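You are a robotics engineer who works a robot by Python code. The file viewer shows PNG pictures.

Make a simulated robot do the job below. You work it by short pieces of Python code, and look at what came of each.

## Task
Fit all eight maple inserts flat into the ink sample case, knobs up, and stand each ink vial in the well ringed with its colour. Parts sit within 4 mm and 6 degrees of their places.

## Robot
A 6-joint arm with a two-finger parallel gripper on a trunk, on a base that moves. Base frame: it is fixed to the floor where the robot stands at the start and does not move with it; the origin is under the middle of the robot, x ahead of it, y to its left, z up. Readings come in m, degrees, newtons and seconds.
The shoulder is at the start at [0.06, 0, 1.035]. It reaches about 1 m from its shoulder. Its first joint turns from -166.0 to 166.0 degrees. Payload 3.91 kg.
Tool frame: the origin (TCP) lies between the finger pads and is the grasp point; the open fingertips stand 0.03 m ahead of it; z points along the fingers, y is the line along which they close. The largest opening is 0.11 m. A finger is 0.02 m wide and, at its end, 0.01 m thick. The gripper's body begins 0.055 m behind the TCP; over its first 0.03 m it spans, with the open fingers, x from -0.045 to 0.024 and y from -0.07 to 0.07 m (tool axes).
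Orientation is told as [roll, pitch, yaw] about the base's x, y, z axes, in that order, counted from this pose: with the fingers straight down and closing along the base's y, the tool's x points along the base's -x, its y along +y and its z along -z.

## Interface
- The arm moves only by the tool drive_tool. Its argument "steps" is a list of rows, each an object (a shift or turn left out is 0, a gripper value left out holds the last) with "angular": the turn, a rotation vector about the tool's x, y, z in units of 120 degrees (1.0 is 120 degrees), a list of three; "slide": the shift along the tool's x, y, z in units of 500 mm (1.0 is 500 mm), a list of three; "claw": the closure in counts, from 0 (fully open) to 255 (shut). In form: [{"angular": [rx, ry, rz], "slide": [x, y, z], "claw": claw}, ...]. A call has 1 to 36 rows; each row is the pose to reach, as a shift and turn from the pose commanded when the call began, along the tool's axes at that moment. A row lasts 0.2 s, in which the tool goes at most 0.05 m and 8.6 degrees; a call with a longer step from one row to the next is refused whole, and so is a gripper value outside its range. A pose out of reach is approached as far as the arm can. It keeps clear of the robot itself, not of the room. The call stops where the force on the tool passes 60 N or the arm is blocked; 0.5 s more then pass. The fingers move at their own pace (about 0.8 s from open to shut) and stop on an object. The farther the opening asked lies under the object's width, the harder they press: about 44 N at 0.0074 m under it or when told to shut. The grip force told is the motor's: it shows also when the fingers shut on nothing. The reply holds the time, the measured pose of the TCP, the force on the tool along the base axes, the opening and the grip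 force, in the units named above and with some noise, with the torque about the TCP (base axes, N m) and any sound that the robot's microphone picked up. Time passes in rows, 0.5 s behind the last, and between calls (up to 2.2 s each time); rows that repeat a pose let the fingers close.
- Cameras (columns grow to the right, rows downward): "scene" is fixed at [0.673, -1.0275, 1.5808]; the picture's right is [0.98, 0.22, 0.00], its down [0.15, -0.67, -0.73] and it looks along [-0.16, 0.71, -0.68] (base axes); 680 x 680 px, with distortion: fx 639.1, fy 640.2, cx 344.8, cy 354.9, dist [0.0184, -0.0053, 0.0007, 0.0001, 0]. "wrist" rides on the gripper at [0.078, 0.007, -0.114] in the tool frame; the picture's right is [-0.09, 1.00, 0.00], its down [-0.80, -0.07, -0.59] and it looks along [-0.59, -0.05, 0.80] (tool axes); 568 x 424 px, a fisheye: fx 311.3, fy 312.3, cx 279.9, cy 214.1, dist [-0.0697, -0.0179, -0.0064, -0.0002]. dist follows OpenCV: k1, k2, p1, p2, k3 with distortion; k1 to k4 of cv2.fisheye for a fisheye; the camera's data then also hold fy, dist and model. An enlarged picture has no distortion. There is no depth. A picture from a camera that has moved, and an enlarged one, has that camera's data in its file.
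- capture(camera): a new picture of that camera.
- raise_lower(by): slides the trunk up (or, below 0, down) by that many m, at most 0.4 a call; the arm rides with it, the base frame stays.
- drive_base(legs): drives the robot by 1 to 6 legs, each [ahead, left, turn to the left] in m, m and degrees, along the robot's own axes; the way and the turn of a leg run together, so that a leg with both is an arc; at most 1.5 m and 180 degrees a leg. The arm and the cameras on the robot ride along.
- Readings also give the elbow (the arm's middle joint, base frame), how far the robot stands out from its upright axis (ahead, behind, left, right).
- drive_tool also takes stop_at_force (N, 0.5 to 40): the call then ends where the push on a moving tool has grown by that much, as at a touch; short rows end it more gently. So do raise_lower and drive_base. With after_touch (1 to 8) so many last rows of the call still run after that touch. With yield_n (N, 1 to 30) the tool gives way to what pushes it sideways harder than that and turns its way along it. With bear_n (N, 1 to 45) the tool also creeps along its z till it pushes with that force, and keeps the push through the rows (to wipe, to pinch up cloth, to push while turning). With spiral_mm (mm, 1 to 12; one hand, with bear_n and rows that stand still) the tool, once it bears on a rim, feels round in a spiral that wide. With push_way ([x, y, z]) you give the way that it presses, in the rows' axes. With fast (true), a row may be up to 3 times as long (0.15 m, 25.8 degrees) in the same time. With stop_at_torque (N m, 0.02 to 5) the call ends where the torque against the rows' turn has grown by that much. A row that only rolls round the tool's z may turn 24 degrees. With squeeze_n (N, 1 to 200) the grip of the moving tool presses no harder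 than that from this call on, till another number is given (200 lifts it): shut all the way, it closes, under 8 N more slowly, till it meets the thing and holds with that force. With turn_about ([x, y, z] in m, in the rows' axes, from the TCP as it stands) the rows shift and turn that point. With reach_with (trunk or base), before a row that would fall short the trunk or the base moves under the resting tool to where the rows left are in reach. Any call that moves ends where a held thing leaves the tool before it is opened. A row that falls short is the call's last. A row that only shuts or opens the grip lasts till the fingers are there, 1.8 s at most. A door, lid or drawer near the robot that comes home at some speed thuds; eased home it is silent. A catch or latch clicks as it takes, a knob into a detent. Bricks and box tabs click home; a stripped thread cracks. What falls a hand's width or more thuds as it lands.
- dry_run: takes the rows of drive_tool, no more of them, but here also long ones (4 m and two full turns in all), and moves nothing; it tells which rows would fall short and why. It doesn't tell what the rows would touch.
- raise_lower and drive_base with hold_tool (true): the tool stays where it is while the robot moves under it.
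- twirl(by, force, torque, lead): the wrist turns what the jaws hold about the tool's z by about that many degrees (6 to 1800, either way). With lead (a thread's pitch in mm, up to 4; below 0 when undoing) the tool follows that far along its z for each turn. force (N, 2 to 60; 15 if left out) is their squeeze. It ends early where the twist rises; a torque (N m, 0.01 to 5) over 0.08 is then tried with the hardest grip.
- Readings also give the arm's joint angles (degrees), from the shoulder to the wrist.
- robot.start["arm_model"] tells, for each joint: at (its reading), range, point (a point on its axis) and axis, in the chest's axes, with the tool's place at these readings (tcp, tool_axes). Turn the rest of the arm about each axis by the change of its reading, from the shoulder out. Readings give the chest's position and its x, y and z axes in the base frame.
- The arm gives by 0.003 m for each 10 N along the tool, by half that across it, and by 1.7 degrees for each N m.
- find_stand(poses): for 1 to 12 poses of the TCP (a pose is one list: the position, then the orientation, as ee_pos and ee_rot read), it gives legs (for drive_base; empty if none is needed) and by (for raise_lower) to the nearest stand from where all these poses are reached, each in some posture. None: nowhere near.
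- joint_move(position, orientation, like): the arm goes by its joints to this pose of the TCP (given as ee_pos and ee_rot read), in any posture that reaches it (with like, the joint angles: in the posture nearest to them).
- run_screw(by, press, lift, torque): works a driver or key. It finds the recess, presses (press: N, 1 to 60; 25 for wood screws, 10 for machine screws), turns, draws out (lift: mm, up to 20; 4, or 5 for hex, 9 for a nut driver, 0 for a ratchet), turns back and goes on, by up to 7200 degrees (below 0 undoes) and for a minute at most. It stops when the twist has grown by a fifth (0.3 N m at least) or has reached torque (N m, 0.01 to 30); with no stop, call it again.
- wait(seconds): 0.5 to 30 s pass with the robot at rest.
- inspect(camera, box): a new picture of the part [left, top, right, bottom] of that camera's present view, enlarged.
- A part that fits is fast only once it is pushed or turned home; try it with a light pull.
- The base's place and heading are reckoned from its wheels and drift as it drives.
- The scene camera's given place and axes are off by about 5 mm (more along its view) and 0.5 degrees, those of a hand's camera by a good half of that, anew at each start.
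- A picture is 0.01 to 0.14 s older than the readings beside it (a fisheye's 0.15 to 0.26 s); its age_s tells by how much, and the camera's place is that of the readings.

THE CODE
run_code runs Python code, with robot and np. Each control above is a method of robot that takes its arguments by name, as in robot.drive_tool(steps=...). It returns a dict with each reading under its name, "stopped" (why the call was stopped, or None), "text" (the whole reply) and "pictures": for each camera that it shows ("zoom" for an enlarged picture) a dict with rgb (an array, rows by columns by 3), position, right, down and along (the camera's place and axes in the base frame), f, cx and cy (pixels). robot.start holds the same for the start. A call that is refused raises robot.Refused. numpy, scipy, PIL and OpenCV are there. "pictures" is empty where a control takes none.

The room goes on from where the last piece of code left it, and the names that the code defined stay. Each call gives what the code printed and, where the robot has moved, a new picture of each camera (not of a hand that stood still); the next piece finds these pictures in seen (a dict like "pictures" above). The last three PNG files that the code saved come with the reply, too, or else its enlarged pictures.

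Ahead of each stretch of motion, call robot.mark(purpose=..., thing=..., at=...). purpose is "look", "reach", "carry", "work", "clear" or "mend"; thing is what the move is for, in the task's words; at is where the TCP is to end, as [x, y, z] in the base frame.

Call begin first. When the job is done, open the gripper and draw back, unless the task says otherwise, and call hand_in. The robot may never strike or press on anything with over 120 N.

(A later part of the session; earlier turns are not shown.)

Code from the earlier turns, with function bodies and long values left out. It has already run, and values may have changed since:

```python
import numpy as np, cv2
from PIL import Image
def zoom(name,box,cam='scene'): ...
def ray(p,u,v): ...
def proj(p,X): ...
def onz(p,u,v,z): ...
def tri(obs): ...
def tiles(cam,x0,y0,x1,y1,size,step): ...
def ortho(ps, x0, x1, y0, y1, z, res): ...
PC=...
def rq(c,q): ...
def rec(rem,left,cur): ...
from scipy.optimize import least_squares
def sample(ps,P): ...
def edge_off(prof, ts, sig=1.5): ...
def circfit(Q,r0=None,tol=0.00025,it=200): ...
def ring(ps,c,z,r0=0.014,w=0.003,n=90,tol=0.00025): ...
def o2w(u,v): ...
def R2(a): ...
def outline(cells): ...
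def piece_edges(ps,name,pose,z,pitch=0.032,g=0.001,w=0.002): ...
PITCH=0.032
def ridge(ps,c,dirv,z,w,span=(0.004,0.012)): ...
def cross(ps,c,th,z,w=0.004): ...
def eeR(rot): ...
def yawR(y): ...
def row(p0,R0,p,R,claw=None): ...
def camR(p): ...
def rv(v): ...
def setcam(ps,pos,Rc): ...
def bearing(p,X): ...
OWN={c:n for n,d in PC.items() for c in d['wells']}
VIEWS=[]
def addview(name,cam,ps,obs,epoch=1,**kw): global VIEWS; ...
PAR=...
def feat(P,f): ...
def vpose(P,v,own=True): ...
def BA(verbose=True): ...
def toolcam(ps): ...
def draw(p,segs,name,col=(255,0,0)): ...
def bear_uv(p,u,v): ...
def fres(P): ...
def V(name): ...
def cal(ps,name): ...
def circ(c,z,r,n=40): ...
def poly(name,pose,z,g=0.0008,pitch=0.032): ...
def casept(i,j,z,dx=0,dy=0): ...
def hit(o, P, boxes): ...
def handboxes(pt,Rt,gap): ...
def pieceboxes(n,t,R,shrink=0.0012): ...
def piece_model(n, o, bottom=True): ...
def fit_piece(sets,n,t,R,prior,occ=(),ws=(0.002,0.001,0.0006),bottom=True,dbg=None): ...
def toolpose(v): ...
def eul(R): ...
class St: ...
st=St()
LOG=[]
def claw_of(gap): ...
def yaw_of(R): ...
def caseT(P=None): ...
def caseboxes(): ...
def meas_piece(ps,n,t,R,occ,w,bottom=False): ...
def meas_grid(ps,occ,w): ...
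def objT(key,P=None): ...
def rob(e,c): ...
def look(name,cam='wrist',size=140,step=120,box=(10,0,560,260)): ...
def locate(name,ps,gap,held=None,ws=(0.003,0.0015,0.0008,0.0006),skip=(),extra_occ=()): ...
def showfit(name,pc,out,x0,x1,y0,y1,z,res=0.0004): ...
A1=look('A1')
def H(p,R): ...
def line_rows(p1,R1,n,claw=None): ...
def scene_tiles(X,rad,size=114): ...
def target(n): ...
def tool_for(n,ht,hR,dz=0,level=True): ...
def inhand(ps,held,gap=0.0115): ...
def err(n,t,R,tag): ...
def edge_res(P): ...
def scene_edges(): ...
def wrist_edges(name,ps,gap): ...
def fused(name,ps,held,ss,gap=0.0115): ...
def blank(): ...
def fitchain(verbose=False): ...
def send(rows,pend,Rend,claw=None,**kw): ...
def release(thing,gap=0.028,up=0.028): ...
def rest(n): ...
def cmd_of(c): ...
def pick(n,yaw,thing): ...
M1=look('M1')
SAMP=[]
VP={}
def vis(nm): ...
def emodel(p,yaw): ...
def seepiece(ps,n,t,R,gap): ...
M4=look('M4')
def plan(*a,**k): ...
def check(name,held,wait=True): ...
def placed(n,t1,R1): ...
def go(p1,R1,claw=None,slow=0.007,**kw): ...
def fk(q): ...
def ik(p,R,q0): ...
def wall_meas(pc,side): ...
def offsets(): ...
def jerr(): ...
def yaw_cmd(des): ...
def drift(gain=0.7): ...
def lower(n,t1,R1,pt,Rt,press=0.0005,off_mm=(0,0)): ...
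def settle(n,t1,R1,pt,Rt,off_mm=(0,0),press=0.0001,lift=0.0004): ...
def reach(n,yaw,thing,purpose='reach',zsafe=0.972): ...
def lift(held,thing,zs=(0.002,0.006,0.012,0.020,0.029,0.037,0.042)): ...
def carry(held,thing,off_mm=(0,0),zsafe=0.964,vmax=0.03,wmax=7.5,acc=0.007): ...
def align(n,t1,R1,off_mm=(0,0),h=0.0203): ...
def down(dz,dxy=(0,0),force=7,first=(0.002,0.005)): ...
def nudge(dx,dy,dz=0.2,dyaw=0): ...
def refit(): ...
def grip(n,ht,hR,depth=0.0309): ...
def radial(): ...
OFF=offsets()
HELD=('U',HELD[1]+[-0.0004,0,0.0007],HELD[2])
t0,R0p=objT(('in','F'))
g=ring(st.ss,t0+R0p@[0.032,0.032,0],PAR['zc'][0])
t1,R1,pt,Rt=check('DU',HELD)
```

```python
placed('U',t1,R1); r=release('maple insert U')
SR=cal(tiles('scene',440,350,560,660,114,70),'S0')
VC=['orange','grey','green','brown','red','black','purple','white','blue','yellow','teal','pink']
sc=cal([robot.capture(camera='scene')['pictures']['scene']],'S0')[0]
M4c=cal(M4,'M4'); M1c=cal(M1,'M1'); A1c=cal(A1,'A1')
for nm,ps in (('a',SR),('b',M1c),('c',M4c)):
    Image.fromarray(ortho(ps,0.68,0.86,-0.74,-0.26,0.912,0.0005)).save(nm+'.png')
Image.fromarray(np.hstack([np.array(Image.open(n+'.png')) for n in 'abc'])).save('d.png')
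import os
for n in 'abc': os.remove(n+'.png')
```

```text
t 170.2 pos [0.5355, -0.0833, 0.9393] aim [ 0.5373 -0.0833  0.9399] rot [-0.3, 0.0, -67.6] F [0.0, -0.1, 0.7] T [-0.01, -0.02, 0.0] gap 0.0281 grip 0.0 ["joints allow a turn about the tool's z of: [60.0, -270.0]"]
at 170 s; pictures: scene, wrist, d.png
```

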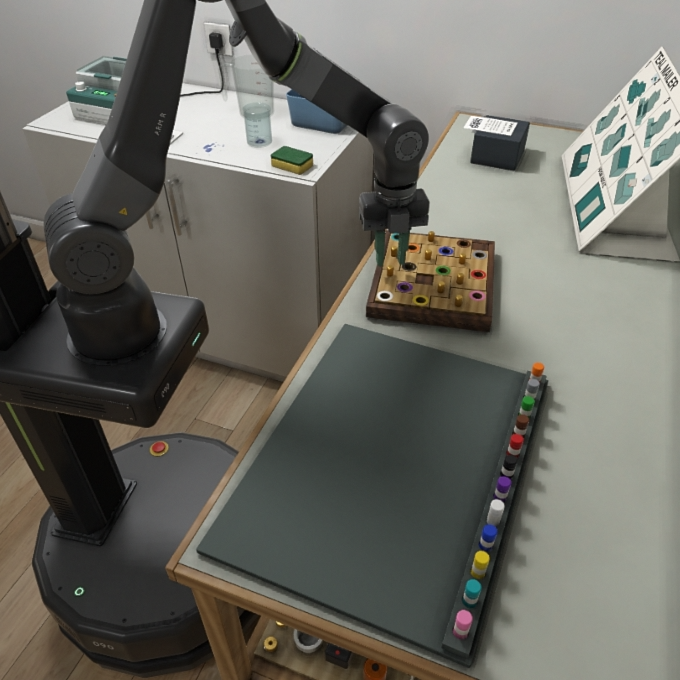

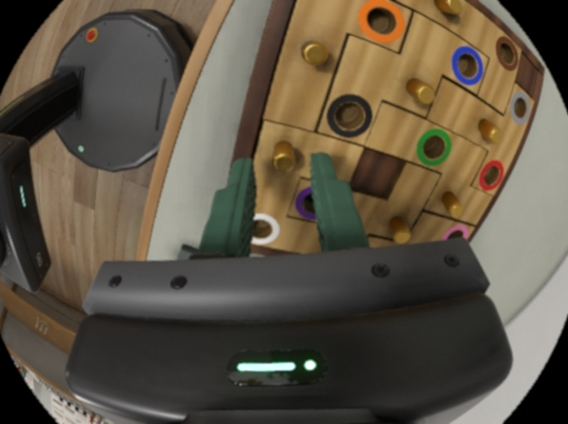

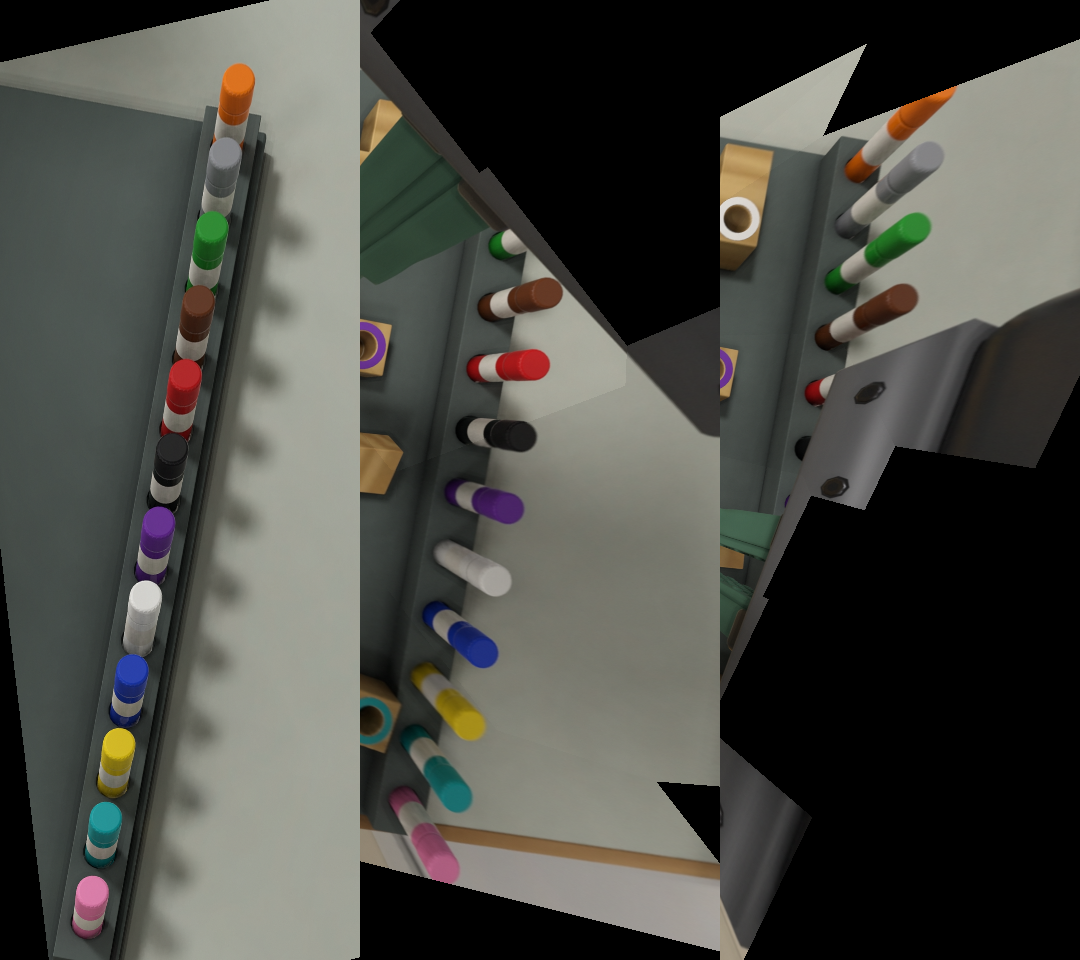

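```python
VR=0.008; VRHO=0.0012; VLEN=0.045
def vial_pts(o,top,ax,r,srange,toparc=True,botarc=False,L=None):
    # ax: unit axis pointing up. returns core points, outward normals, radii, axial coordinate, kind
    C=[];M=[];RR=[];K=[];LOC=[]
    e1=np.cross(ax,[0,1,0.01]); e1/=np.linalg.norm(e1); e2=np.cross(ax,e1)
    for s in srange:
        c=top-ax*s; v=o-c; v=v-ax*(v@ax); d=np.linalg.norm(v); v/=d; u=np.cross(ax,v); sn=r/d
        for sg in(-1,1):
            m=sg*u*np.sqrt(1-sn*sn)+v*sn; C.append(c);M.append(m);K.append(0);LOC.append((s,0*m))
    for on,s,sg,k in ((toparc,VRHO,1,1),(botarc,(L or VLEN)-VRHO,-1,2)):
        if not on: continue
        c=top-ax*s; v=o-c; v=v-ax*(v@ax); v/=np.linalg.norm(v); u=np.cross(ax,v)
        for a in np.linspace(-1.25,1.25,15):
            n=-sg*v*np.cos(a)+u*np.sin(a); p=c+n*(r-VRHO); T=np.cross(ax,n); D=p-o; m=np.cross(T,D); m/=np.linalg.norm(m); m*=np.sign(m@(n+sg*ax))
            C.append(p);M.append(m);K.append(k);LOC.append((s,n))
    return np.array(C),np.array(M),np.array(K),np.array([l[0] for l in LOC]),np.array([l[1] for l in LOC])
def fit_vial(sets,top,ax,prior,srange,occ=(),ws=(0.003,0.0015,0.0007),toparc=True,botarc=False,r=None,L=None,dbg=None):
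    # x: dx,dy,dz, tilt(3, rotvec about top), dr, dL
    top=np.array(top,float); ax0=np.array(ax,float); r0=r or VR; L0=L or VLEN; x=np.zeros(8); prior=np.array(prior,float)
    for w in ws:
        D=[]
        for k,ps in enumerate(sets):
            o=np.array(ps[0]['position']); a=rv(x[3:6])@ax0; rr=r0+x[6]
            C,M,K,S,N=vial_pts(o,top+x[:3],a,rr,srange,toparc,botarc,L0+x[7]); P=C+M*np.where(K==0,rr,VRHO)[:,None]
            ok=~hit(o,P+M*0.0004,occ)&~hit(o,P-M*0.0004,occ) if len(occ) else np.ones(len(P),bool)
            ts=np.linspace(-w,w,int(2*w/0.00008)+1); off,s_=edge_off(sample(ps,P[:,None,:]+M[:,None,:]*ts[None,:,None]),ts,2); ok&=(s_>1.2)&(abs(off)<0.88*w)
            Q=P+M*off[:,None]; D.append([A[ok] for A in (Q,M,K,S-np.where(K==2,x[7],0),N,np.full(len(P),k))])
        Q,M,K,S,N,I=[np.concatenate([d[i] for d in D]) for i in range(6)]
        def raw(x):
            a=rv(x[3:6])@ax0; rr=r0+x[6]; C=top+x[:3]-a*(S+np.where(K==2,x[7],0))[:,None]+N*(rr-VRHO)
            return ((C-Q)*M).sum(1)+np.where(K==0,rr,VRHO)
        s=least_squares(lambda x:np.r_[rob(raw(x)/0.0001,max(1.5,w/0.0005)),x/prior],x,x_scale=0.001); x=s.x
    e=raw(x); sd=np.sqrt(np.diag(np.linalg.inv(s.jac.T@s.jac)))
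    info=' '.join('v%d/%s n%d %.2f/%.2f;'%(k,'STB'[fl],m.sum(),np.median(e[m])*1e3,np.median(abs(e[m]))*1e3) for k in range(len(sets)) for fl in range(3) for m in [(I==k)&(K==fl)] if m.any())
    if dbg:
        for p,k,nm in dbg:
            im=p['rgb'].copy()
            for uv,ee in zip(proj(p,Q[I==k]),e[I==k]): cv2.circle(im,tuple(int(round(a)) for a in uv),1,(0,255,0) if abs(ee)<0.0002 else (255,0,0),-1)
            Image.fromarray(im).save(nm+'.png')
    return top+x[:3],rv(x[3:6])@ax0,r0+x[6],L0+x[7],sd,info
UP=np.array([0,0,1.])
spx=[(239,80),(226,154),(212,228),(199,301),(185,376),(172,449),(159,523),(145,597),(132,671),(119,745),(105,818),(92,892)]
so=np.array(SR[0]['position']); VT={}
for c,(u,v) in zip(VC,spx):
    q=np.array([0.68+u*0.0005,-0.26-v*0.0005,0.912]); q=so+(q-so)*(0.9053-so[2])/(0.912-so[2])
    sets=[SR]+([M1c] if c not in('orange','grey','green') else [])+([M4c] if c in('grey','green','brown') else [])
    t,a,r_,_,sd,info=fit_vial(sets,q,UP,[.003,.003,.002 if len(sets)>1 else .0003,.01,.01,1e-4,.0005,1e-5],np.linspace(0.003,0.024,10),ws=(0.002,0.001,0.0006))
    VT[c]=t; print(c,(t*1e3).round(2),a.round(3),round(r_*1e3,2),(sd[:3]*1e3).round(2),info)
blank()
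```

```text
orange [ 800.72 -291.51  905.31] [ 0.001 -0.     1.   ] 8.11 [0.09 0.35 0.3 ] v0/S n20 -0.00/0.05; v0/T n15 0.00/0.02;
grey [ 793.8  -329.78  906.35] [-0.001 -0.006  1.   ] 8.09 [0.1  0.12 0.1 ] v0/S n20 -0.02/0.05; v0/T n15 0.08/0.10; v1/S n20 0.04/0.06; v1/T n15 -0.02/0.03;
green [ 787.12 -366.97  906.32] [ 0.    -0.004  1.   ] 8.08 [0.11 0.11 0.1 ] v0/S n20 -0.07/0.12; v0/T n15 0.06/0.11; v1/S n20 0.03/0.05; v1/T n15 -0.03/0.05;
brown [ 780.35 -404.27  906.51] [-0.  0.  1.] 8.03 [0.1  0.08 0.1 ] v0/S n20 -0.05/0.10; v0/T n15 0.12/0.14; v1/S n20 0.05/0.10; v1/T n15 0.30/0.32; v2/S n20 -0.04/0.11; v2/T n15 -0.05/0.05;
red [ 773.37 -441.56  906.04] [-0.012  0.003  1.   ] 8.07 [0.09 0.07 0.12] v0/S n20 -0.01/0.05; v0/T n15 -0.20/0.20; v1/S n20 0.01/0.08; v1/T n15 0.07/0.07;
black [ 766.8  -478.77  905.96] [-0.005  0.005  1.   ] 8.02 [0.07 0.07 0.12] v0/S n20 0.02/0.07; v0/T n15 -0.11/0.15; v1/S n20 -0.03/0.07; v1/T n15 0.04/0.05;
purple [ 760.01 -515.98  906.08] [-0.009  0.011  1.   ] 8.11 [0.08 0.07 0.12] v0/S n20 -0.00/0.06; v0/T n15 -0.12/0.12; v1/S n20 0.03/0.14; v1/T n15 0.05/0.05;
white [ 753.43 -553.3   906.14] [-0.001  0.007  1.   ] 8.16 [0.07 0.06 0.1 ] v0/S n20 0.07/0.11; v0/T n15 -0.04/0.04; v1/S n20 -0.00/0.11; v1/T n15 0.03/0.04;
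blue [ 746.57 -590.5   906.17] [-0.007  0.009  1.   ] 8.08 [0.07 0.06 0.1 ] v0/S n20 -0.02/0.07; v0/T n15 -0.05/0.05; v1/S n20 0.03/0.04; v1/T n15 0.02/0.02;
yellow [ 739.89 -627.78  906.21] [-0.006  0.009  1.   ] 8.08 [0.07 0.06 0.09] v0/S n20 -0.02/0.07; v0/T n15 -0.04/0.04; v1/S n19 0.04/0.06; v1/T n15 0.03/0.03;
teal [ 733.29 -664.96  906.17] [-0.002  0.014  1.   ] 8.12 [0.07 0.06 0.1 ] v0/S n20 -0.04/0.08; v0/T n15 -0.04/0.04; v1/S n18 0.05/0.11; v1/T n15 0.03/0.05;
pink [ 726.61 -702.39  906.27] [-0.002  0.002  1.   ] 8.13 [0.07 0.08 0.12] v0/S n20 0.03/0.09; v0/T n15 -0.02/0.03; v1/S n19 0.02/0.08; v1/T n7 0.03/0.03;
at 170 s; pictures: none.png
```

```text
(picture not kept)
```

```python
VT['orange']=2*VT['grey']-VT['green']
for c in VC: VT[c][2]=0.9062
for n in 'UPFNTWLY': ss=rest(n)
refit()
VG=0.011   # vial top this far ahead of the TCP: fingertips 19 mm down the vial
VYAW=-100.2
VW={c:'rack' for c in VC}
def vialboxes(skip=None):
    B=[]
    for c in VC:
        if c==skip or VW[c]=='hand': continue
        B.append((VT[c]-[0,0,0.022],np.eye(3),[0.009,0.009,0.023]))
    return B
def vreach(c,zsafe=0.975):
    pa=VT[c]+[0,0,VG]; R1=yawR(VYAW); p1=pa-emodel(pa,VYAW)
    robot.mark(purpose='reach',thing=c+' ink vial',at=list(map(float,pa)))
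    r=go(p1+[0,0,0.004],R1,zsafe=zsafe,up=0.0,down=0.026,claw=claw_of(0.032),clawspan=(0.3,0.7),slow=0.008); assert not r['stopped']
    robot.wait(seconds=0.5)
    ps=look('V',box=(160,60,400,270)); st.ps=ps
    top,ax,r_,_,sd,info=fit_vial([toolcam(ps)],R1.T@(VT[c]-pa-[0,0,0.004]),R1.T@UP,[.003,.003,.0008,.002,.002,1e-4,1e-5,1e-5],np.linspace(0.003,0.028,14),handboxes(np.zeros(3),np.eye(3),0.032),ws=(0.004,0.002,0.001,0.0006),r=0.00808,dbg=[(toolcam([robot.inspect(camera='wrist',box=[210,110,350,250])['pictures']['zoom']])[0],0,'a')])
    print('vial top in tool frame',(top*1e3).round(2),(sd[:3]*1e3).round(2),info)
    nm='V%d'%len(LOG); VP[nm]=(VT[c]-st.R@top,st.R.copy()); SAMP.append((st.cid,H(st.p,st.R),nm)); print('tool - cmd',((VP[nm][0]-st.p)*1e3).round(2))
    return top
top=vreach('orange')
```

```text
rest error in case axes mm [ 1.13  1.52 -0.  ] rot [-0.01  0.01  0.04]
    [0.09 0.1  0.05 0.49 0.5  1.64] v0/R n40 med0.07 mad0.07; v0/T n48 med-0.02 mad0.07;
rest error in case axes mm [0.77 0.35 0.  ] rot [-0.01  0.    0.33]
    [0.07 0.1  0.05 0.5  0.49 2.07] v0/R n40 med0.09 mad0.12; v0/T n54 med-0.06 mad0.11;
rest error in case axes mm [ 0.24  1.24 -0.01] rot [-0.02 -0.01  0.03]
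    [0.04 0.11 0.05 0.48 0.49 1.35] v0/R n80 med-0.02 mad0.10; v0/T n72 med0.02 mad0.07;
rest error in case axes mm [-0.12  0.89 -0.  ] rot [ 0.   -0.    0.23]
    [0.07 0.11 0.05 0.49 0.49 2.12] v0/R n40 med-0.02 mad0.04; v0/T n63 med-0.01 mad0.04;
rest error in case axes mm [0.2  0.12 0.  ] rot [ 0.   -0.    0.11]
    [0.03 0.1  0.05 0.46 0.48 1.07] v0/R n80 med0.01 mad0.06; v0/T n58 med-0.06 mad0.07;
rest error in case axes mm [ 0.32  1.04 -0.01] rot [-0.03  0.02  0.39]
    [0.04 0.09 0.05 0.47 0.48 1.11] v0/R n73 med-0.00 mad0.07; v0/T n45 med0.01 mad0.06;
rest error in case axes mm [0.07 0.63 0.  ] rot [ 0.    0.   -0.03]
    [0.05 0.17 0.05 0.5  0.49 2.42] v0/R n40 med0.00 mad0.02; v0/T n41 med-0.02 mad0.04;
rest error in case axes mm [-0.17  0.18  0.  ] rot [ 0.  -0.   0.2]
    [0.09 0.14 0.05 0.5  0.5  2.3 ] v0/R n32 med-0.09 mad0.13; v0/T n24 med-0.07 mad0.07;
scale -0.0042 mount [0.11 0.13] chain [-0.38  0.07  0.2  -0.18 -0.31 -0.22] rms [0.66 0.66 0.51 3.68 2.67 2.23]
t 173.6 pos [0.8005, -0.2915, 0.9202] aim [ 0.8012 -0.2926  0.9209] rot [-0.2, 0.0, -100.2] F [0.0, -0.2, -0.3] T [-0.01, 0.01, 0.01] gap 0.0312 grip 0.1 ["joints allow a turn about the tool's z of: [60.0, -280.0]"]
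vial top in tool frame [-0.8   0.14 14.18] [0.34 0.06 0.51] v0/S n28 -0.01/0.04; v0/T n15 -0.03/0.05;
tool - cmd [-0.69  0.81 -0.5 ]
at 174 s; pictures: scene, wrist, a.png
```

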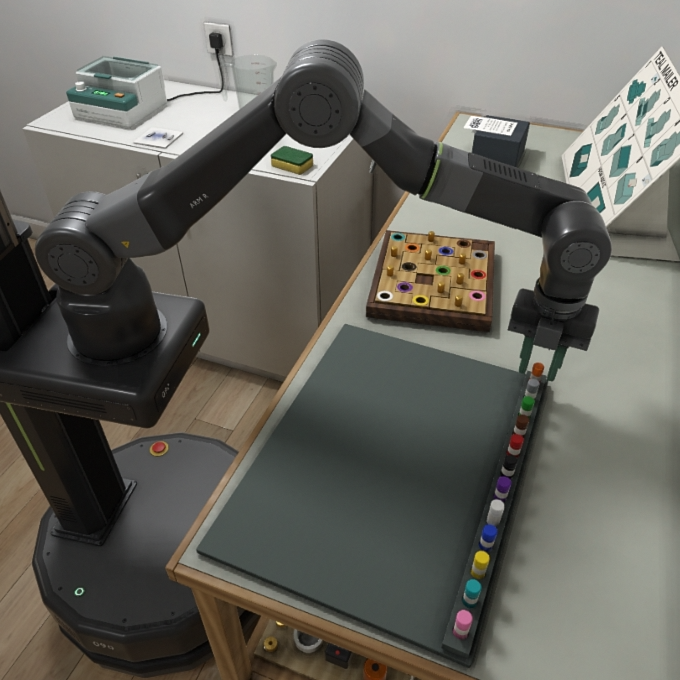

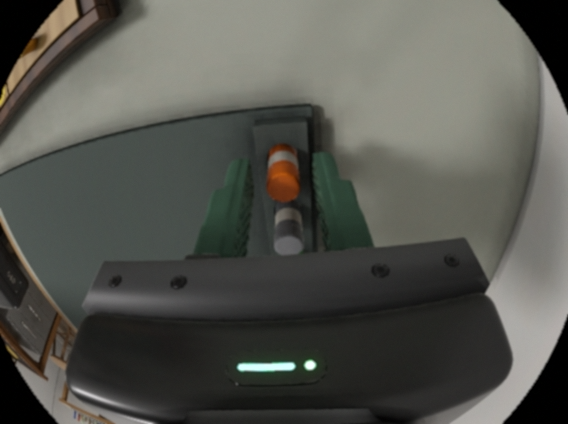

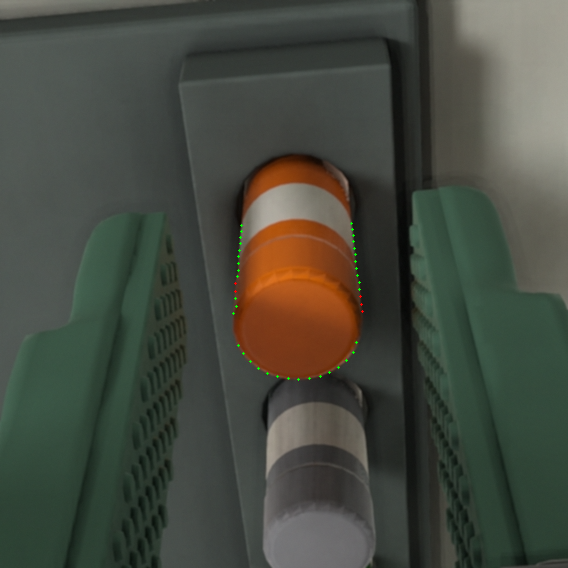

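```python
def vgrip(c,top):
    d=top-[0,0,VG]; assert np.linalg.norm(d[:2])<0.005 and 0<d[2]<0.008,d
    d[0]=d[0] if abs(d[0])>1.5e-3 else 0; d[1]=d[1] if abs(d[1])>0.6e-3 else 0
    p1=st.p+st.R@d; rows=[row(st.p,st.R,p1,st.R),row(st.p,st.R,p1,st.R,255)]
    r=send(rows,p1,st.R.copy(),255,squeeze_n=20); VW[c]='hand'; return top-d
def well(c):
    n=OWN[c]; t,R=objT(('in',n)); return t+R@np.r_[np.array(PC[n]['wells'][c])*PITCH,0]
hv=vgrip('orange',top)
robot.mark(purpose='carry',thing='orange ink vial to the orange-ringed well',at=list(map(float,well('orange')+[0,0,0.04])))
zs=(0.002,0.006,0.012,0.020,0.028,0.032); p1=st.p+[0,0,zs[-1]]
r=send([row(st.p,st.R,st.p+[0,0,z],st.R) for z in zs],p1,st.R.copy())
robot.wait(seconds=0.5)
pw=robot.inspect(camera='wrist',box=[225,120,340,235])['pictures']['zoom']; Image.fromarray(pw['rgb']).save('a.png')
uv=proj(sc,st.p-[0,0,0.035])[0]; ps_=robot.inspect(camera='scene',box=[int(uv[0]-35),int(uv[1]-35),int(uv[0]+35),int(uv[1]+35)])['pictures']['zoom']; Image.fromarray(ps_['rgb']).save('b.png')
```

```text
t 175.6 pos [0.8001, -0.2922, 0.9162] aim [ 0.8012 -0.2926  0.9177] rot [0.0, 0.2, -100.2] F [-1.0, -0.6, -0.2] T [0.0, 0.0, -0.01] gap 0.0153 grip 16.8 ["joints allow a turn about the tool's z of: [60.0, -280.0]"]
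t 177.1 pos [0.8002, -0.2919, 0.9492] aim [ 0.8012 -0.2926  0.9497] rot [0.1, 0.2, -100.2] F [0.3, 0.7, -0.1] T [0.02, 0.0, 0.01] gap 0.0149 grip 17.2 ["joints allow a turn about the tool's z of: [60.0, -280.0]"]
at 178 s; pictures: scene, wrist, a.png, b.png
```

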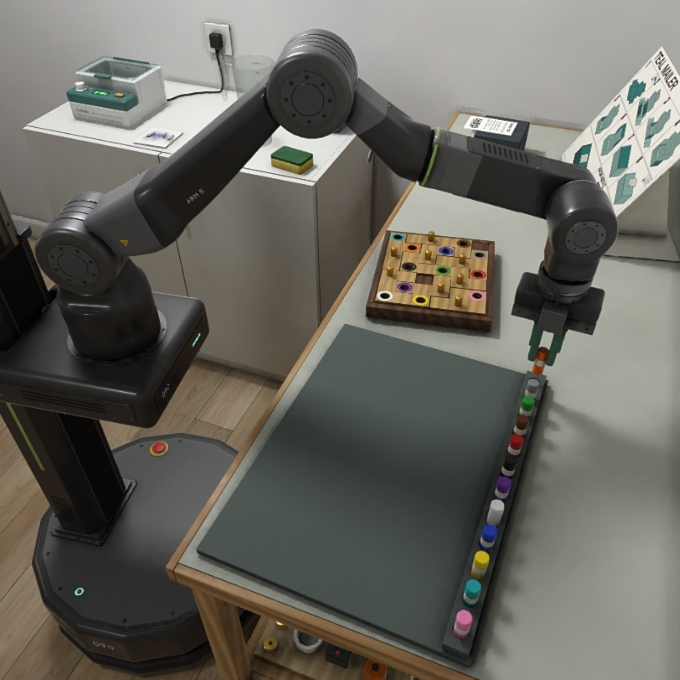

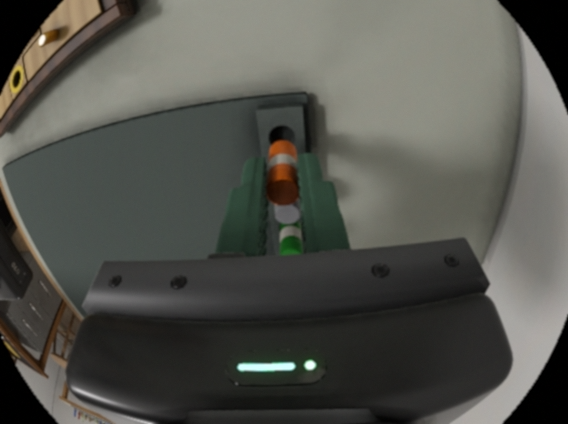

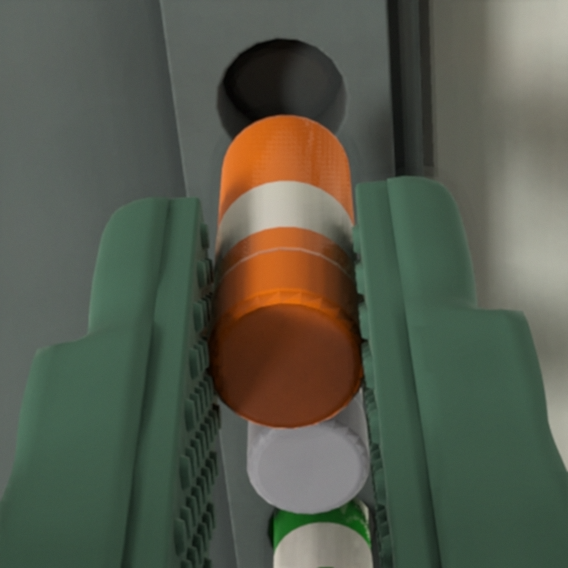

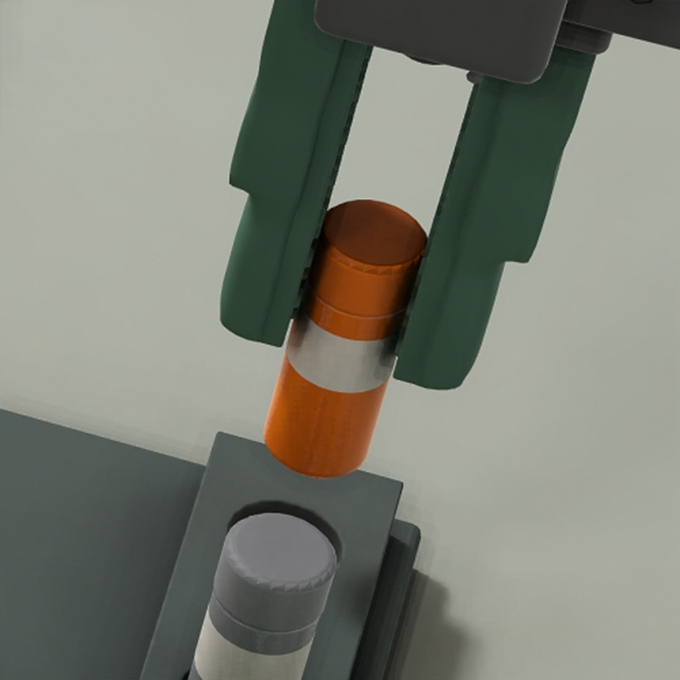

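```python
VLEN=0.045
def vinhand(ps,hv,ax=np.array([0,0,-1.]),gap=0.015,L=None):
    top,a,r_,L_,sd,info=fit_vial([toolcam(ps)],hv,ax,[.002,.001,.001,.02,.02,1e-4,1e-5,1e-5],np.linspace(0.026,0.042,9),[],ws=(0.002,0.001,0.0006),r=0.00808,botarc=True,L=L)
    print('inhand top',(top*1e3).round(2),'axis',a.round(4),'foot',((top-a*L_)*1e3).round(2),info); return top,a
def vcarry_rows(c,hv,ax,hov=0.005):
    R1=yawR(VYAW); foot=hv-ax*VLEN; pa=well(c)+[0,0,hov]-R1@foot
    return pa-emodel(pa,VYAW),R1
hv,hax=vinhand([pw],hv)
p1,R1=vcarry_rows('orange',hv,hax)
r=go(p1,R1,zsafe=0.981,up=0.002,down=0.022,vmax=0.032,acc=0.008); assert not r['stopped']
def vcheck(c,hv,hax,freeL=False,dbg=False):
    robot.wait(seconds=0.5); nm='H%s%d'%(c,len(LOG)); gap=st.last['finger_gap']
    ps=look(nm,box=(20,0,540,260),size=150,step=125); zp=robot.inspect(camera='wrist',box=[225,105,340,220])['pictures']['zoom']; ps.append(zp)
    hv,hax=vinhand([zp],hv,hax)
    vb=[(st.p+st.R@(hv-hax*0.022),np.eye(3),[0.011,0.011,0.026])]
    pc,pt,Rt=locate(nm,ps,gap,None,ws=(0.0012,0.0012,0.0012,0.001,0.0006),extra_occ=vialboxes()+vb)
    SAMP.append((st.cid,H(st.p,st.R),nm)); print('   tool - cmd mm',((pt-st.p)*1e3).round(2),eul(Rt@st.R.T).round(2),'joints',jerr().round(2))
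    w0=well(c); uv=proj(sc,w0+[0,0,0.02])[0]; ss=cal([robot.inspect(camera='scene',box=[int(uv[0]-45),int(uv[1]-45),int(uv[0]+45),int(uv[1]+45)])['pictures']['zoom']],'S0')
    rw=ring(pc,w0,w0[2],0.0139,w=0.0015,n=180,tol=0.0002); rs=ring(ss,w0,w0[2],0.0139,w=0.0015,n=180,tol=0.0002)
    for tag,g in(('wrist',rw),('scene',rs)): print('   ring',tag,None if g is None else (((g[0]-w0)[:2]*1e3).round(2),round(g[1]*1e3,2),round(g[2],2)))
    top,a,r_,L_,sd,info=fit_vial([pc[-1:],ss],pt+Rt@hv,Rt@hax,[.002,.002,.002,.02,.02,1e-4,1e-5,.003 if freeL else 1e-5],np.linspace(0.026,0.042,9),[],ws=(0.002,0.001,0.0006),r=0.00808,botarc=True,dbg=[(pc[-1],0,'a'),(ss[0],1,'b')] if dbg else None)
    foot=top-a*L_; print('   fused L %.2f'%(L_*1e3),'axis',a.round(4),'foot - well',((foot-w0)*1e3).round(2),'wrist only',((pt+Rt@(hv-hax*VLEN)-w0)*1e3).round(2),info)
    st.ss,st.zp=ss,zp
    return foot,w0,rw,rs,L_,hv,hax
```

```text
inhand top [-1.27 -0.11 11.52] axis [-0.0078 -0.0047 -1.    ] foot [-0.92  0.1  56.52] v0/S n18 0.04/0.04; v0/T n15 -0.01/0.06; v0/B n15 0.00/0.02;
t 181.7 pos [0.5648, 0.0157, 0.9436] aim [0.5645 0.015  0.9446] rot [-0.3, -0.2, -100.3] F [-1.0, 0.3, -0.2] T [-0.05, 0.01, -0.05] gap 0.0149 grip 16.9 ["joints allow a turn about the tool's z of: [30.0, -310.0]"]
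at 182 s; pictures: scene, wrist
```

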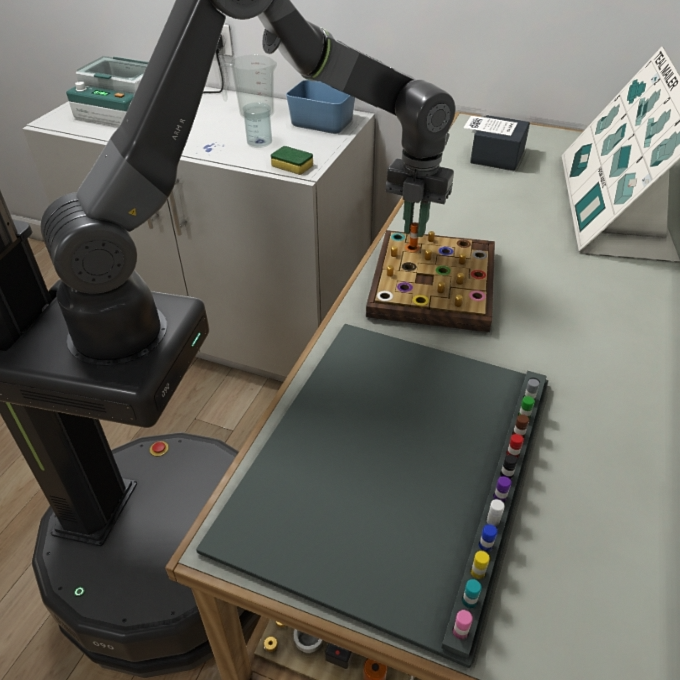

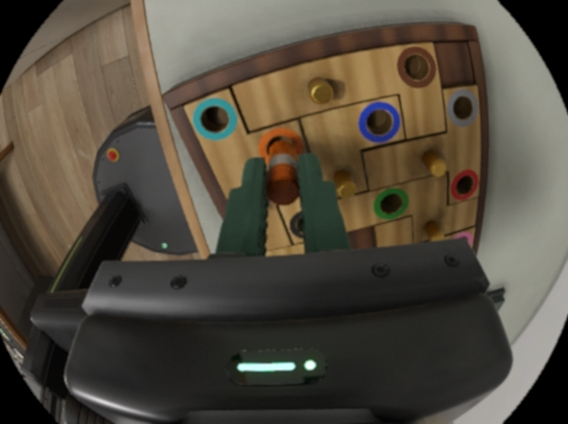

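```python
foot,w0,rw,rs,L_,hv,hax=vcheck('orange',hv,hax,freeL=True,dbg=True)
```

```text
inhand top [-1.39 -0.09 11.57] axis [-0.011  -0.005  -0.9999] foot [-0.9   0.14 56.56] v0/S n18 0.02/0.05; v0/T n15 0.01/0.06; v0/B n15 -0.00/0.02;
Horange65 tool [566.09  14.71 944.66] [  -0.27   -0.52 -100.43] dev [ 0.3  -0.64  1.25 -3.24 -0.67 -2.4 ] sd [0.15 0.14 0.17 1.73 1.83 0.77]  W n53 mad0.06; N n40 mad0.04; L n40 mad0.10; T n80 mad0.05; Y n54 mad0.03;
   tool - cmd mm [ 1.59 -0.32  0.08] [-0.46  0.36 -0.23] joints [ 0.35  0.35 -0.54  0.22  0.54 -0.25]
   ring wrist (array([-0.05,  0.04]), np.float64(13.95), np.float64(0.68))
   ring scene (array([ 0.17, -0.19]), np.float64(14.03), np.float64(0.73))
   fused L 45.32 axis [0.0021 0.0046 1.    ] foot - well [1.34 0.54 5.46] wrist only [1.32 0.5  5.34] v0/S n18 0.01/0.18; v0/T n15 0.00/0.05; v0/B n15 0.01/0.02; v1/S n17 0.24/0.24; v1/T n13 0.01/0.07; v1/B n15 0.00/0.11;
at 182 s; pictures: scene, wrist, a.png, b.png
```

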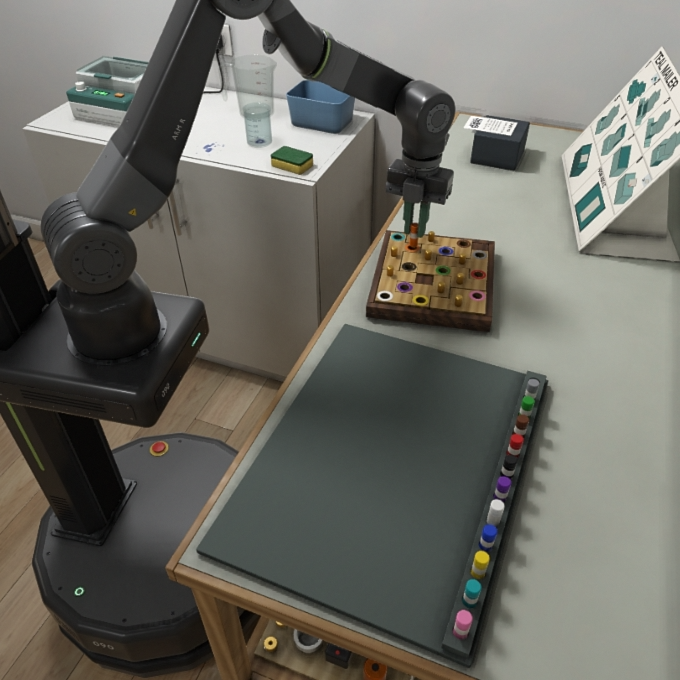

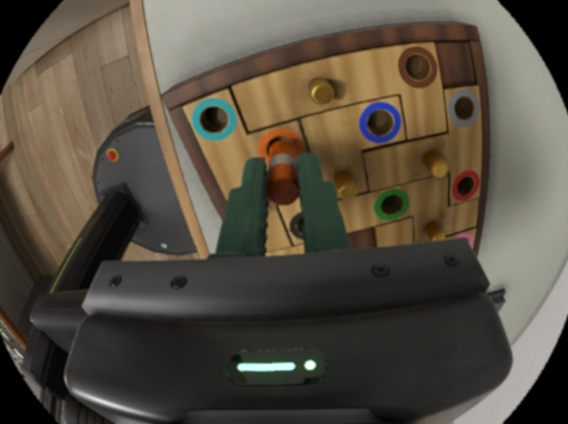

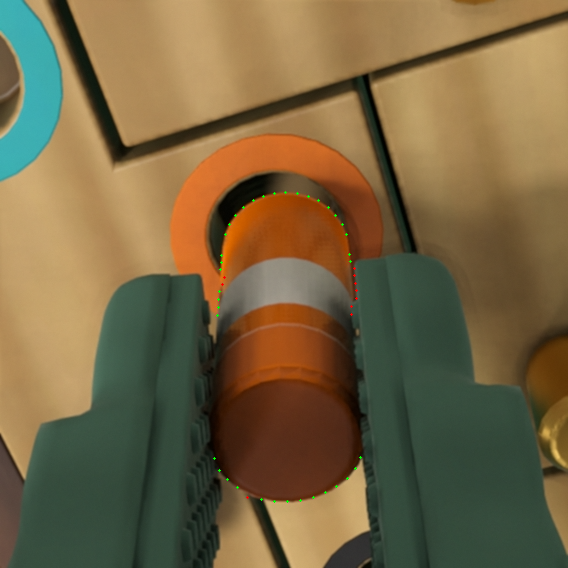

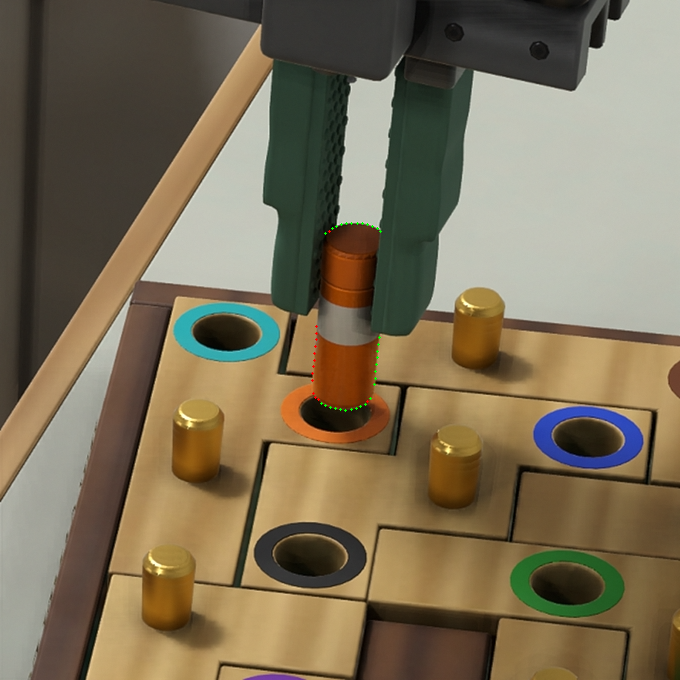

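```python
VLEN=0.0453
nm=VIEWS[-1]['name']
ims=[]
for c,box in (('teal',[190,93,240,143]),('blue',[355,97,405,147])):
    p=cal([robot.inspect(camera='wrist',box=box)['pictures']['zoom']],nm)[0]; w=well(c)
    q=dict(p,rgb=(255*(p['rgb']/255.)**0.6).astype(np.uint8))
    draw(q,[circ(w,w[2],0.0089)[:22],circ(w,w[2]-0.014,0.0089)[::-1][:10]],'tmp'); ims.append(np.array(Image.open('tmp.png')))
    o=p['position']; d=(w-o)[:2]; d/=np.linalg.norm(d)
    zs=np.arange(0,0.02,0.0005); I=sample([p],np.c_[np.tile(w[:2]+d*0.0089,(len(zs),1)),w[2]-zs]); print(c,I.mean(1).round(0))
os.remove('tmp.png'); Image.fromarray(np.hstack(ims)).save('a.png')
```

```text
teal [112.  90.  67.  44.  36.  35.  35.  33.  32.  31.  29.  28.  29.  29.  29.  29.  29.  29.  29.  29.  29.  30.  30.  29.  28.  27.  26.  23.  18.  15.  11.
  11.  12.  13.  14.  16.  19.  20.  20.  21.]
blue [108.  89.  64.  52.  54.  53.  53.  51.  49.  48.  46.  45.  45.  45.  44.  45.  45.  45.  45.  46.  46.  46.  46.  47.  48.  48.  47.  46.  50.  59.  68.
  67.  60.  59.  60.  62.  63.  64.  64.  63.]
at 182 s; pictures: a.png
```

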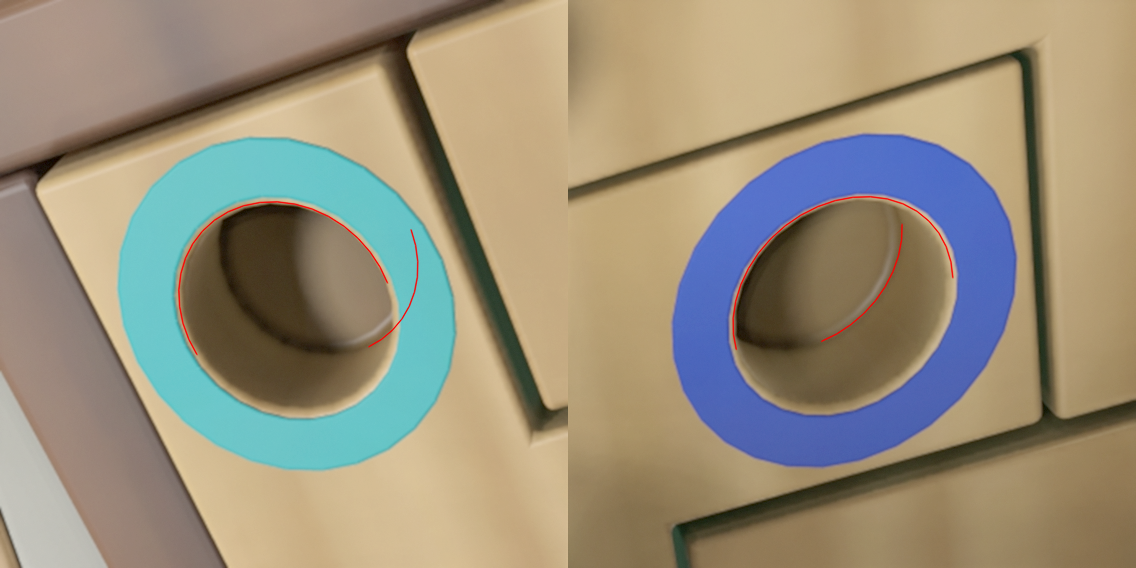

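```python
WDEP=0.0140
def vinsert(foot,wc,force=5,gain=0.9):
    dxy=(wc-foot)[:2]*gain; h=foot[2]-wc[2]; assert np.linalg.norm(dxy)<0.004 and 0.0003<h<0.009,(dxy,h)
    zs=([h*0.3] if h>0.003 else [])+[max(h-0.0015,0.0002),h+0.0005,h+0.0025,h+0.006,h+0.0105,h+WDEP]
    rows=[row(st.p,st.R,st.p+np.r_[dxy,-z],st.R) for z in zs]
    return send(rows,st.p+np.r_[dxy,-zs[-1]],st.R.copy(),stop_at_force=force)
r=vinsert(foot,w0)
foot,w0,rw,rs,L_,hv,hax=vcheck('orange',hv,hax,dbg=True)
```

```text
t 184.0 pos [0.5644, 0.015, 0.9239] aim [0.5633 0.0145 0.9251] rot [-0.3, -0.2, -100.3] F [-0.2, -0.6, 1.8] T [-0.01, 0.01, 0.01] gap 0.0149 grip 16.6 ["joints allow a turn about the tool's z of: [30.0, -310.0]"]
inhand top [-1.12 -0.09 11.14] axis [-0.0218 -0.0159 -0.9996] foot [-0.13  0.63 56.42] v0/S n18 -0.05/0.19; v0/T n15 -0.02/0.04; v0/B n10 -0.01/0.18;
Horange66 tool [564.82  13.92 925.3 ] [  -0.28   -0.49 -100.37] dev [-0.96 -1.94  1.51 -2.45 -2.82  0.67] sd [0.12 0.13 0.18 1.83 1.9  0.83]  W n45 mad0.12; N n32 mad0.04; L n40 mad0.05; T n80 mad0.06; Y n49 mad0.07;
   tool - cmd mm [ 1.52 -0.63  0.18] [-0.43  0.37 -0.17] joints [ 0.29  0.26 -0.53  0.22  0.62 -0.19]
   ring wrist (array([-0.08,  0.09]), np.float64(14.09), np.float64(0.53))
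   ring scene (array([0.05, 0.21]), np.float64(14.03), np.float64(0.71))
   fused L 45.30 axis [-0.012  -0.0082  0.9999] foot - well [  0.62   0.55 -13.53] wrist only [  0.67   0.4  -13.89] v0/S n18 -0.07/0.13; v0/T n15 0.01/0.03; v0/B n10 -0.03/0.24; v1/S n15 0.08/0.23; v1/T n13 -0.00/0.01;
at 185 s; pictures: scene, wrist, a.png, b.png
```

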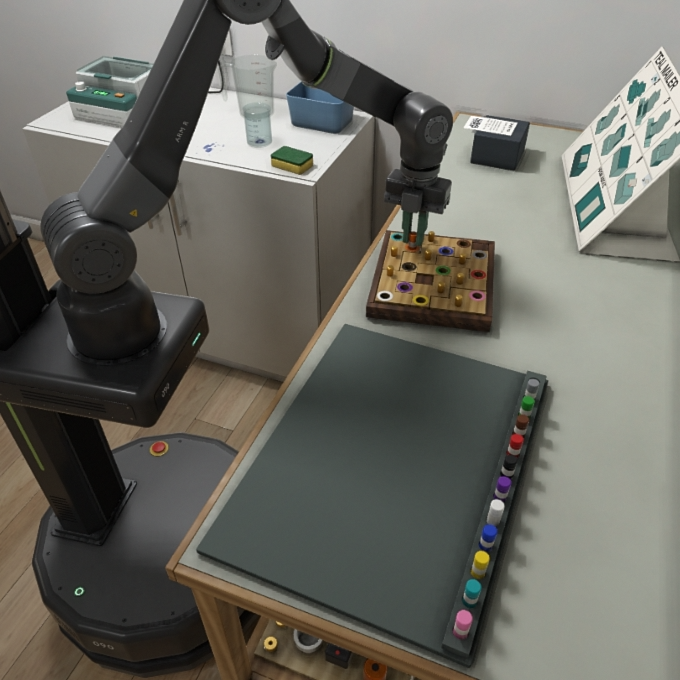

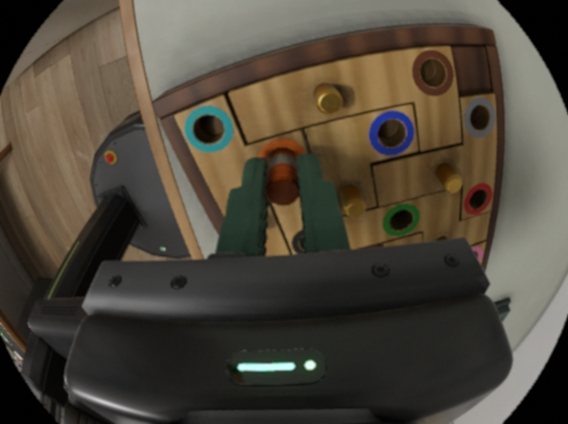

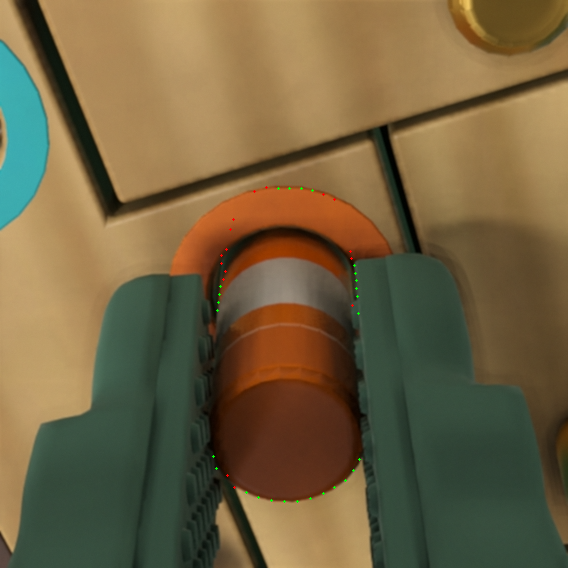

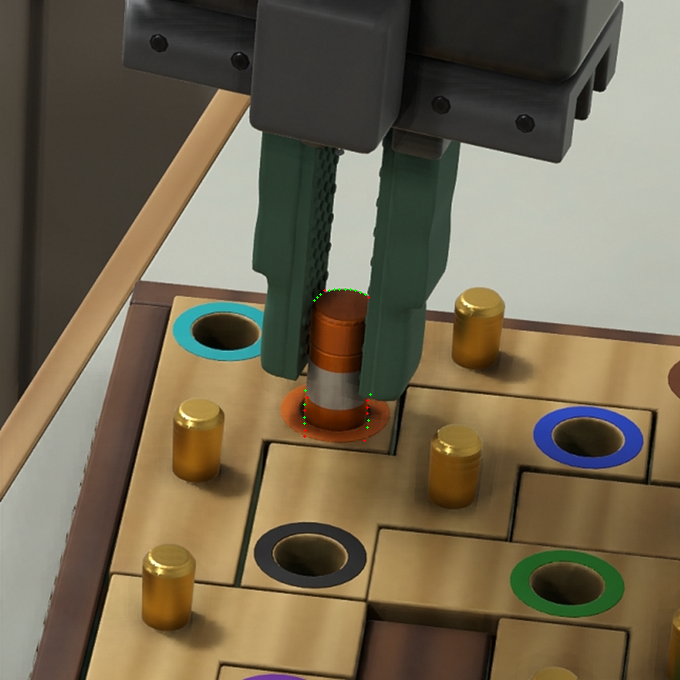

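```python
def vrelease(c):
    r=release(c+' ink vial',gap=0.030,up=0.028); VW[c]='in'; VT[c]=well(c)+[0,0,VLEN-WDEP]; return r
def vfetch(c):
    top=vreach(c,zsafe=0.972); assert np.linalg.norm(top[:2])<0.004,top
    hv=vgrip(c,top); hv[1]=-0.0001; assert 0.0135<st.last['finger_gap']<0.0165
    zp=robot.inspect(camera='wrist',box=[225,120,340,235])['pictures']['zoom']
    t_,a_,_,_,sd,info=fit_vial([toolcam([zp])],hv,[0,0,-1.],[.002,.0003,.0006,.002,.002,1e-4,1e-5,1e-5],[0.026,0.028,0.03],[],ws=(0.002,0.001,0.0006),r=0.00808)
    print('gripped top',(t_*1e3).round(2)); hv=t_; hax=np.array([0,0,-1.])
    robot.mark(purpose='carry',thing='%s ink vial to the %s-ringed well'%(c,c),at=list(map(float,well(c)+[0,0,0.042])))
    p1,R1=vcarry_rows(c,hv,hax); zs=(0.002,0.006,0.012,0.020,0.028); p0=st.p.copy()
    rows=[row(st.p,st.R,st.p+[0,0,z],st.R) for z in zs]; off=np.array(rows[-1]['slide'])
    st.p=p0+[0,0,zs[-1]]
    try: rest_=plan(p1+[0,0,0.007],R1,zsafe=0.981,up=0.003,down=0.015,vmax=0.036,acc=0.009)
    finally: st.p=p0
    for rw in rest_: rw['slide']=list(map(float,np.array(rw['slide'])+off))
    rows+=rest_+[row(st.p,st.R,p1+[0,0,z],R1) for z in (0.0035,0)]
    assert len(rows)<=36,len(rows)
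    d=robot.dry_run(steps=rows)['text']; assert d.startswith('every row'),d
    r=send(rows,p1,R1); assert not r['stopped']
    return vcheck(c,hv,hax,dbg=True)
vrelease('orange')
foot,w0,rw,rs,L_,hv,hax=vfetch('grey')
```

```text
t 186.1 pos [0.5627, 0.0157, 0.9523] aim [0.5633 0.0145 0.9531] rot [0.1, -0.1, -100.1] F [-0.5, -0.2, -0.4] T [-0.03, -0.01, 0.02] gap 0.0304 grip 0.1 ["joints allow a turn about the tool's z of: [30.0, -310.0]"]
t 189.7 pos [0.7959, -0.3284, 0.9224] aim [ 0.7943 -0.3305  0.9214] rot [-0.2, -0.3, -100.2] F [-0.5, -0.1, -0.2] T [0.02, -0.02, -0.04] gap 0.0323 grip 0.0 ["joints allow a turn about the tool's z of: [60.0, -270.0]"]
vial top in tool frame [ 0.28 -2.07 15.21] [0.34 0.06 0.52] v0/S n28 0.03/0.08; v0/T n15 -0.01/0.05;
tool - cmd [1.44 0.13 0.03]
t 191.7 pos [0.7927, -0.3304, 0.9183] aim [ 0.7923 -0.3302  0.9172] rot [-0.1, -0.2, -100.2] F [-0.3, -0.1, 0.0] T [0.0, -0.03, -0.01] gap 0.0154 grip 16.8 ["joints allow a turn about the tool's z of: [60.0, -270.0]"]
gripped top [ 0.37  0.17 11.14]
t 196.5 pos [0.6912, 0.0178, 0.9421] aim [0.6918 0.018  0.9448] rot [-0.2, 0.0, -100.2] F [-0.8, 0.5, -0.2] T [0.01, 0.06, 0.02] gap 0.0154 grip 16.8 ["joints allow a turn about the tool's z of: [30.0, -300.0]"]
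inhand top [ 0.14 -0.14 11.59] axis [-0.0036 -0.0164 -0.9999] foot [ 0.3   0.6  56.89] v0/S n18 0.07/0.09; v0/T n15 0.00/0.05; v0/B n15 -0.01/0.02;
Hgrey70 tool [691.93  16.9  944.11] [  -0.18   -0.31 -100.29] dev [-0.01 -0.99  0.79 -2.78  0.44  0.38] sd [0.12 0.19 0.35 2.69 2.11 0.99]  W n50 mad0.09; L n40 mad0.05; T n28 mad0.07; Y n66 mad0.13;
   tool - cmd mm [ 0.08 -1.05 -0.68] [-0.27  0.23 -0.09] joints [ 0.25  0.04 -0.05  0.21  0.07 -0.14]
   ring wrist (array([-0.07, -0.07]), np.float64(13.95), np.float64(0.74))
   ring scene (array([-0.03, -0.23]), np.float64(14.0), np.float64(0.72))
   fused L 45.30 axis [-0.0149  0.0033  0.9999] foot - well [-0.37 -0.8   4.42] wrist only [-0.37 -0.8   4.45] v0/S n18 0.08/0.11; v0/T n15 -0.01/0.06; v0/B n15 -0.00/0.01; v1/S n18 0.07/0.07; v1/T n15 -0.01/0.03; v1/B n15 0.05/0.13;
at 197 s; pictures: scene, wrist, a.png, b.png
```

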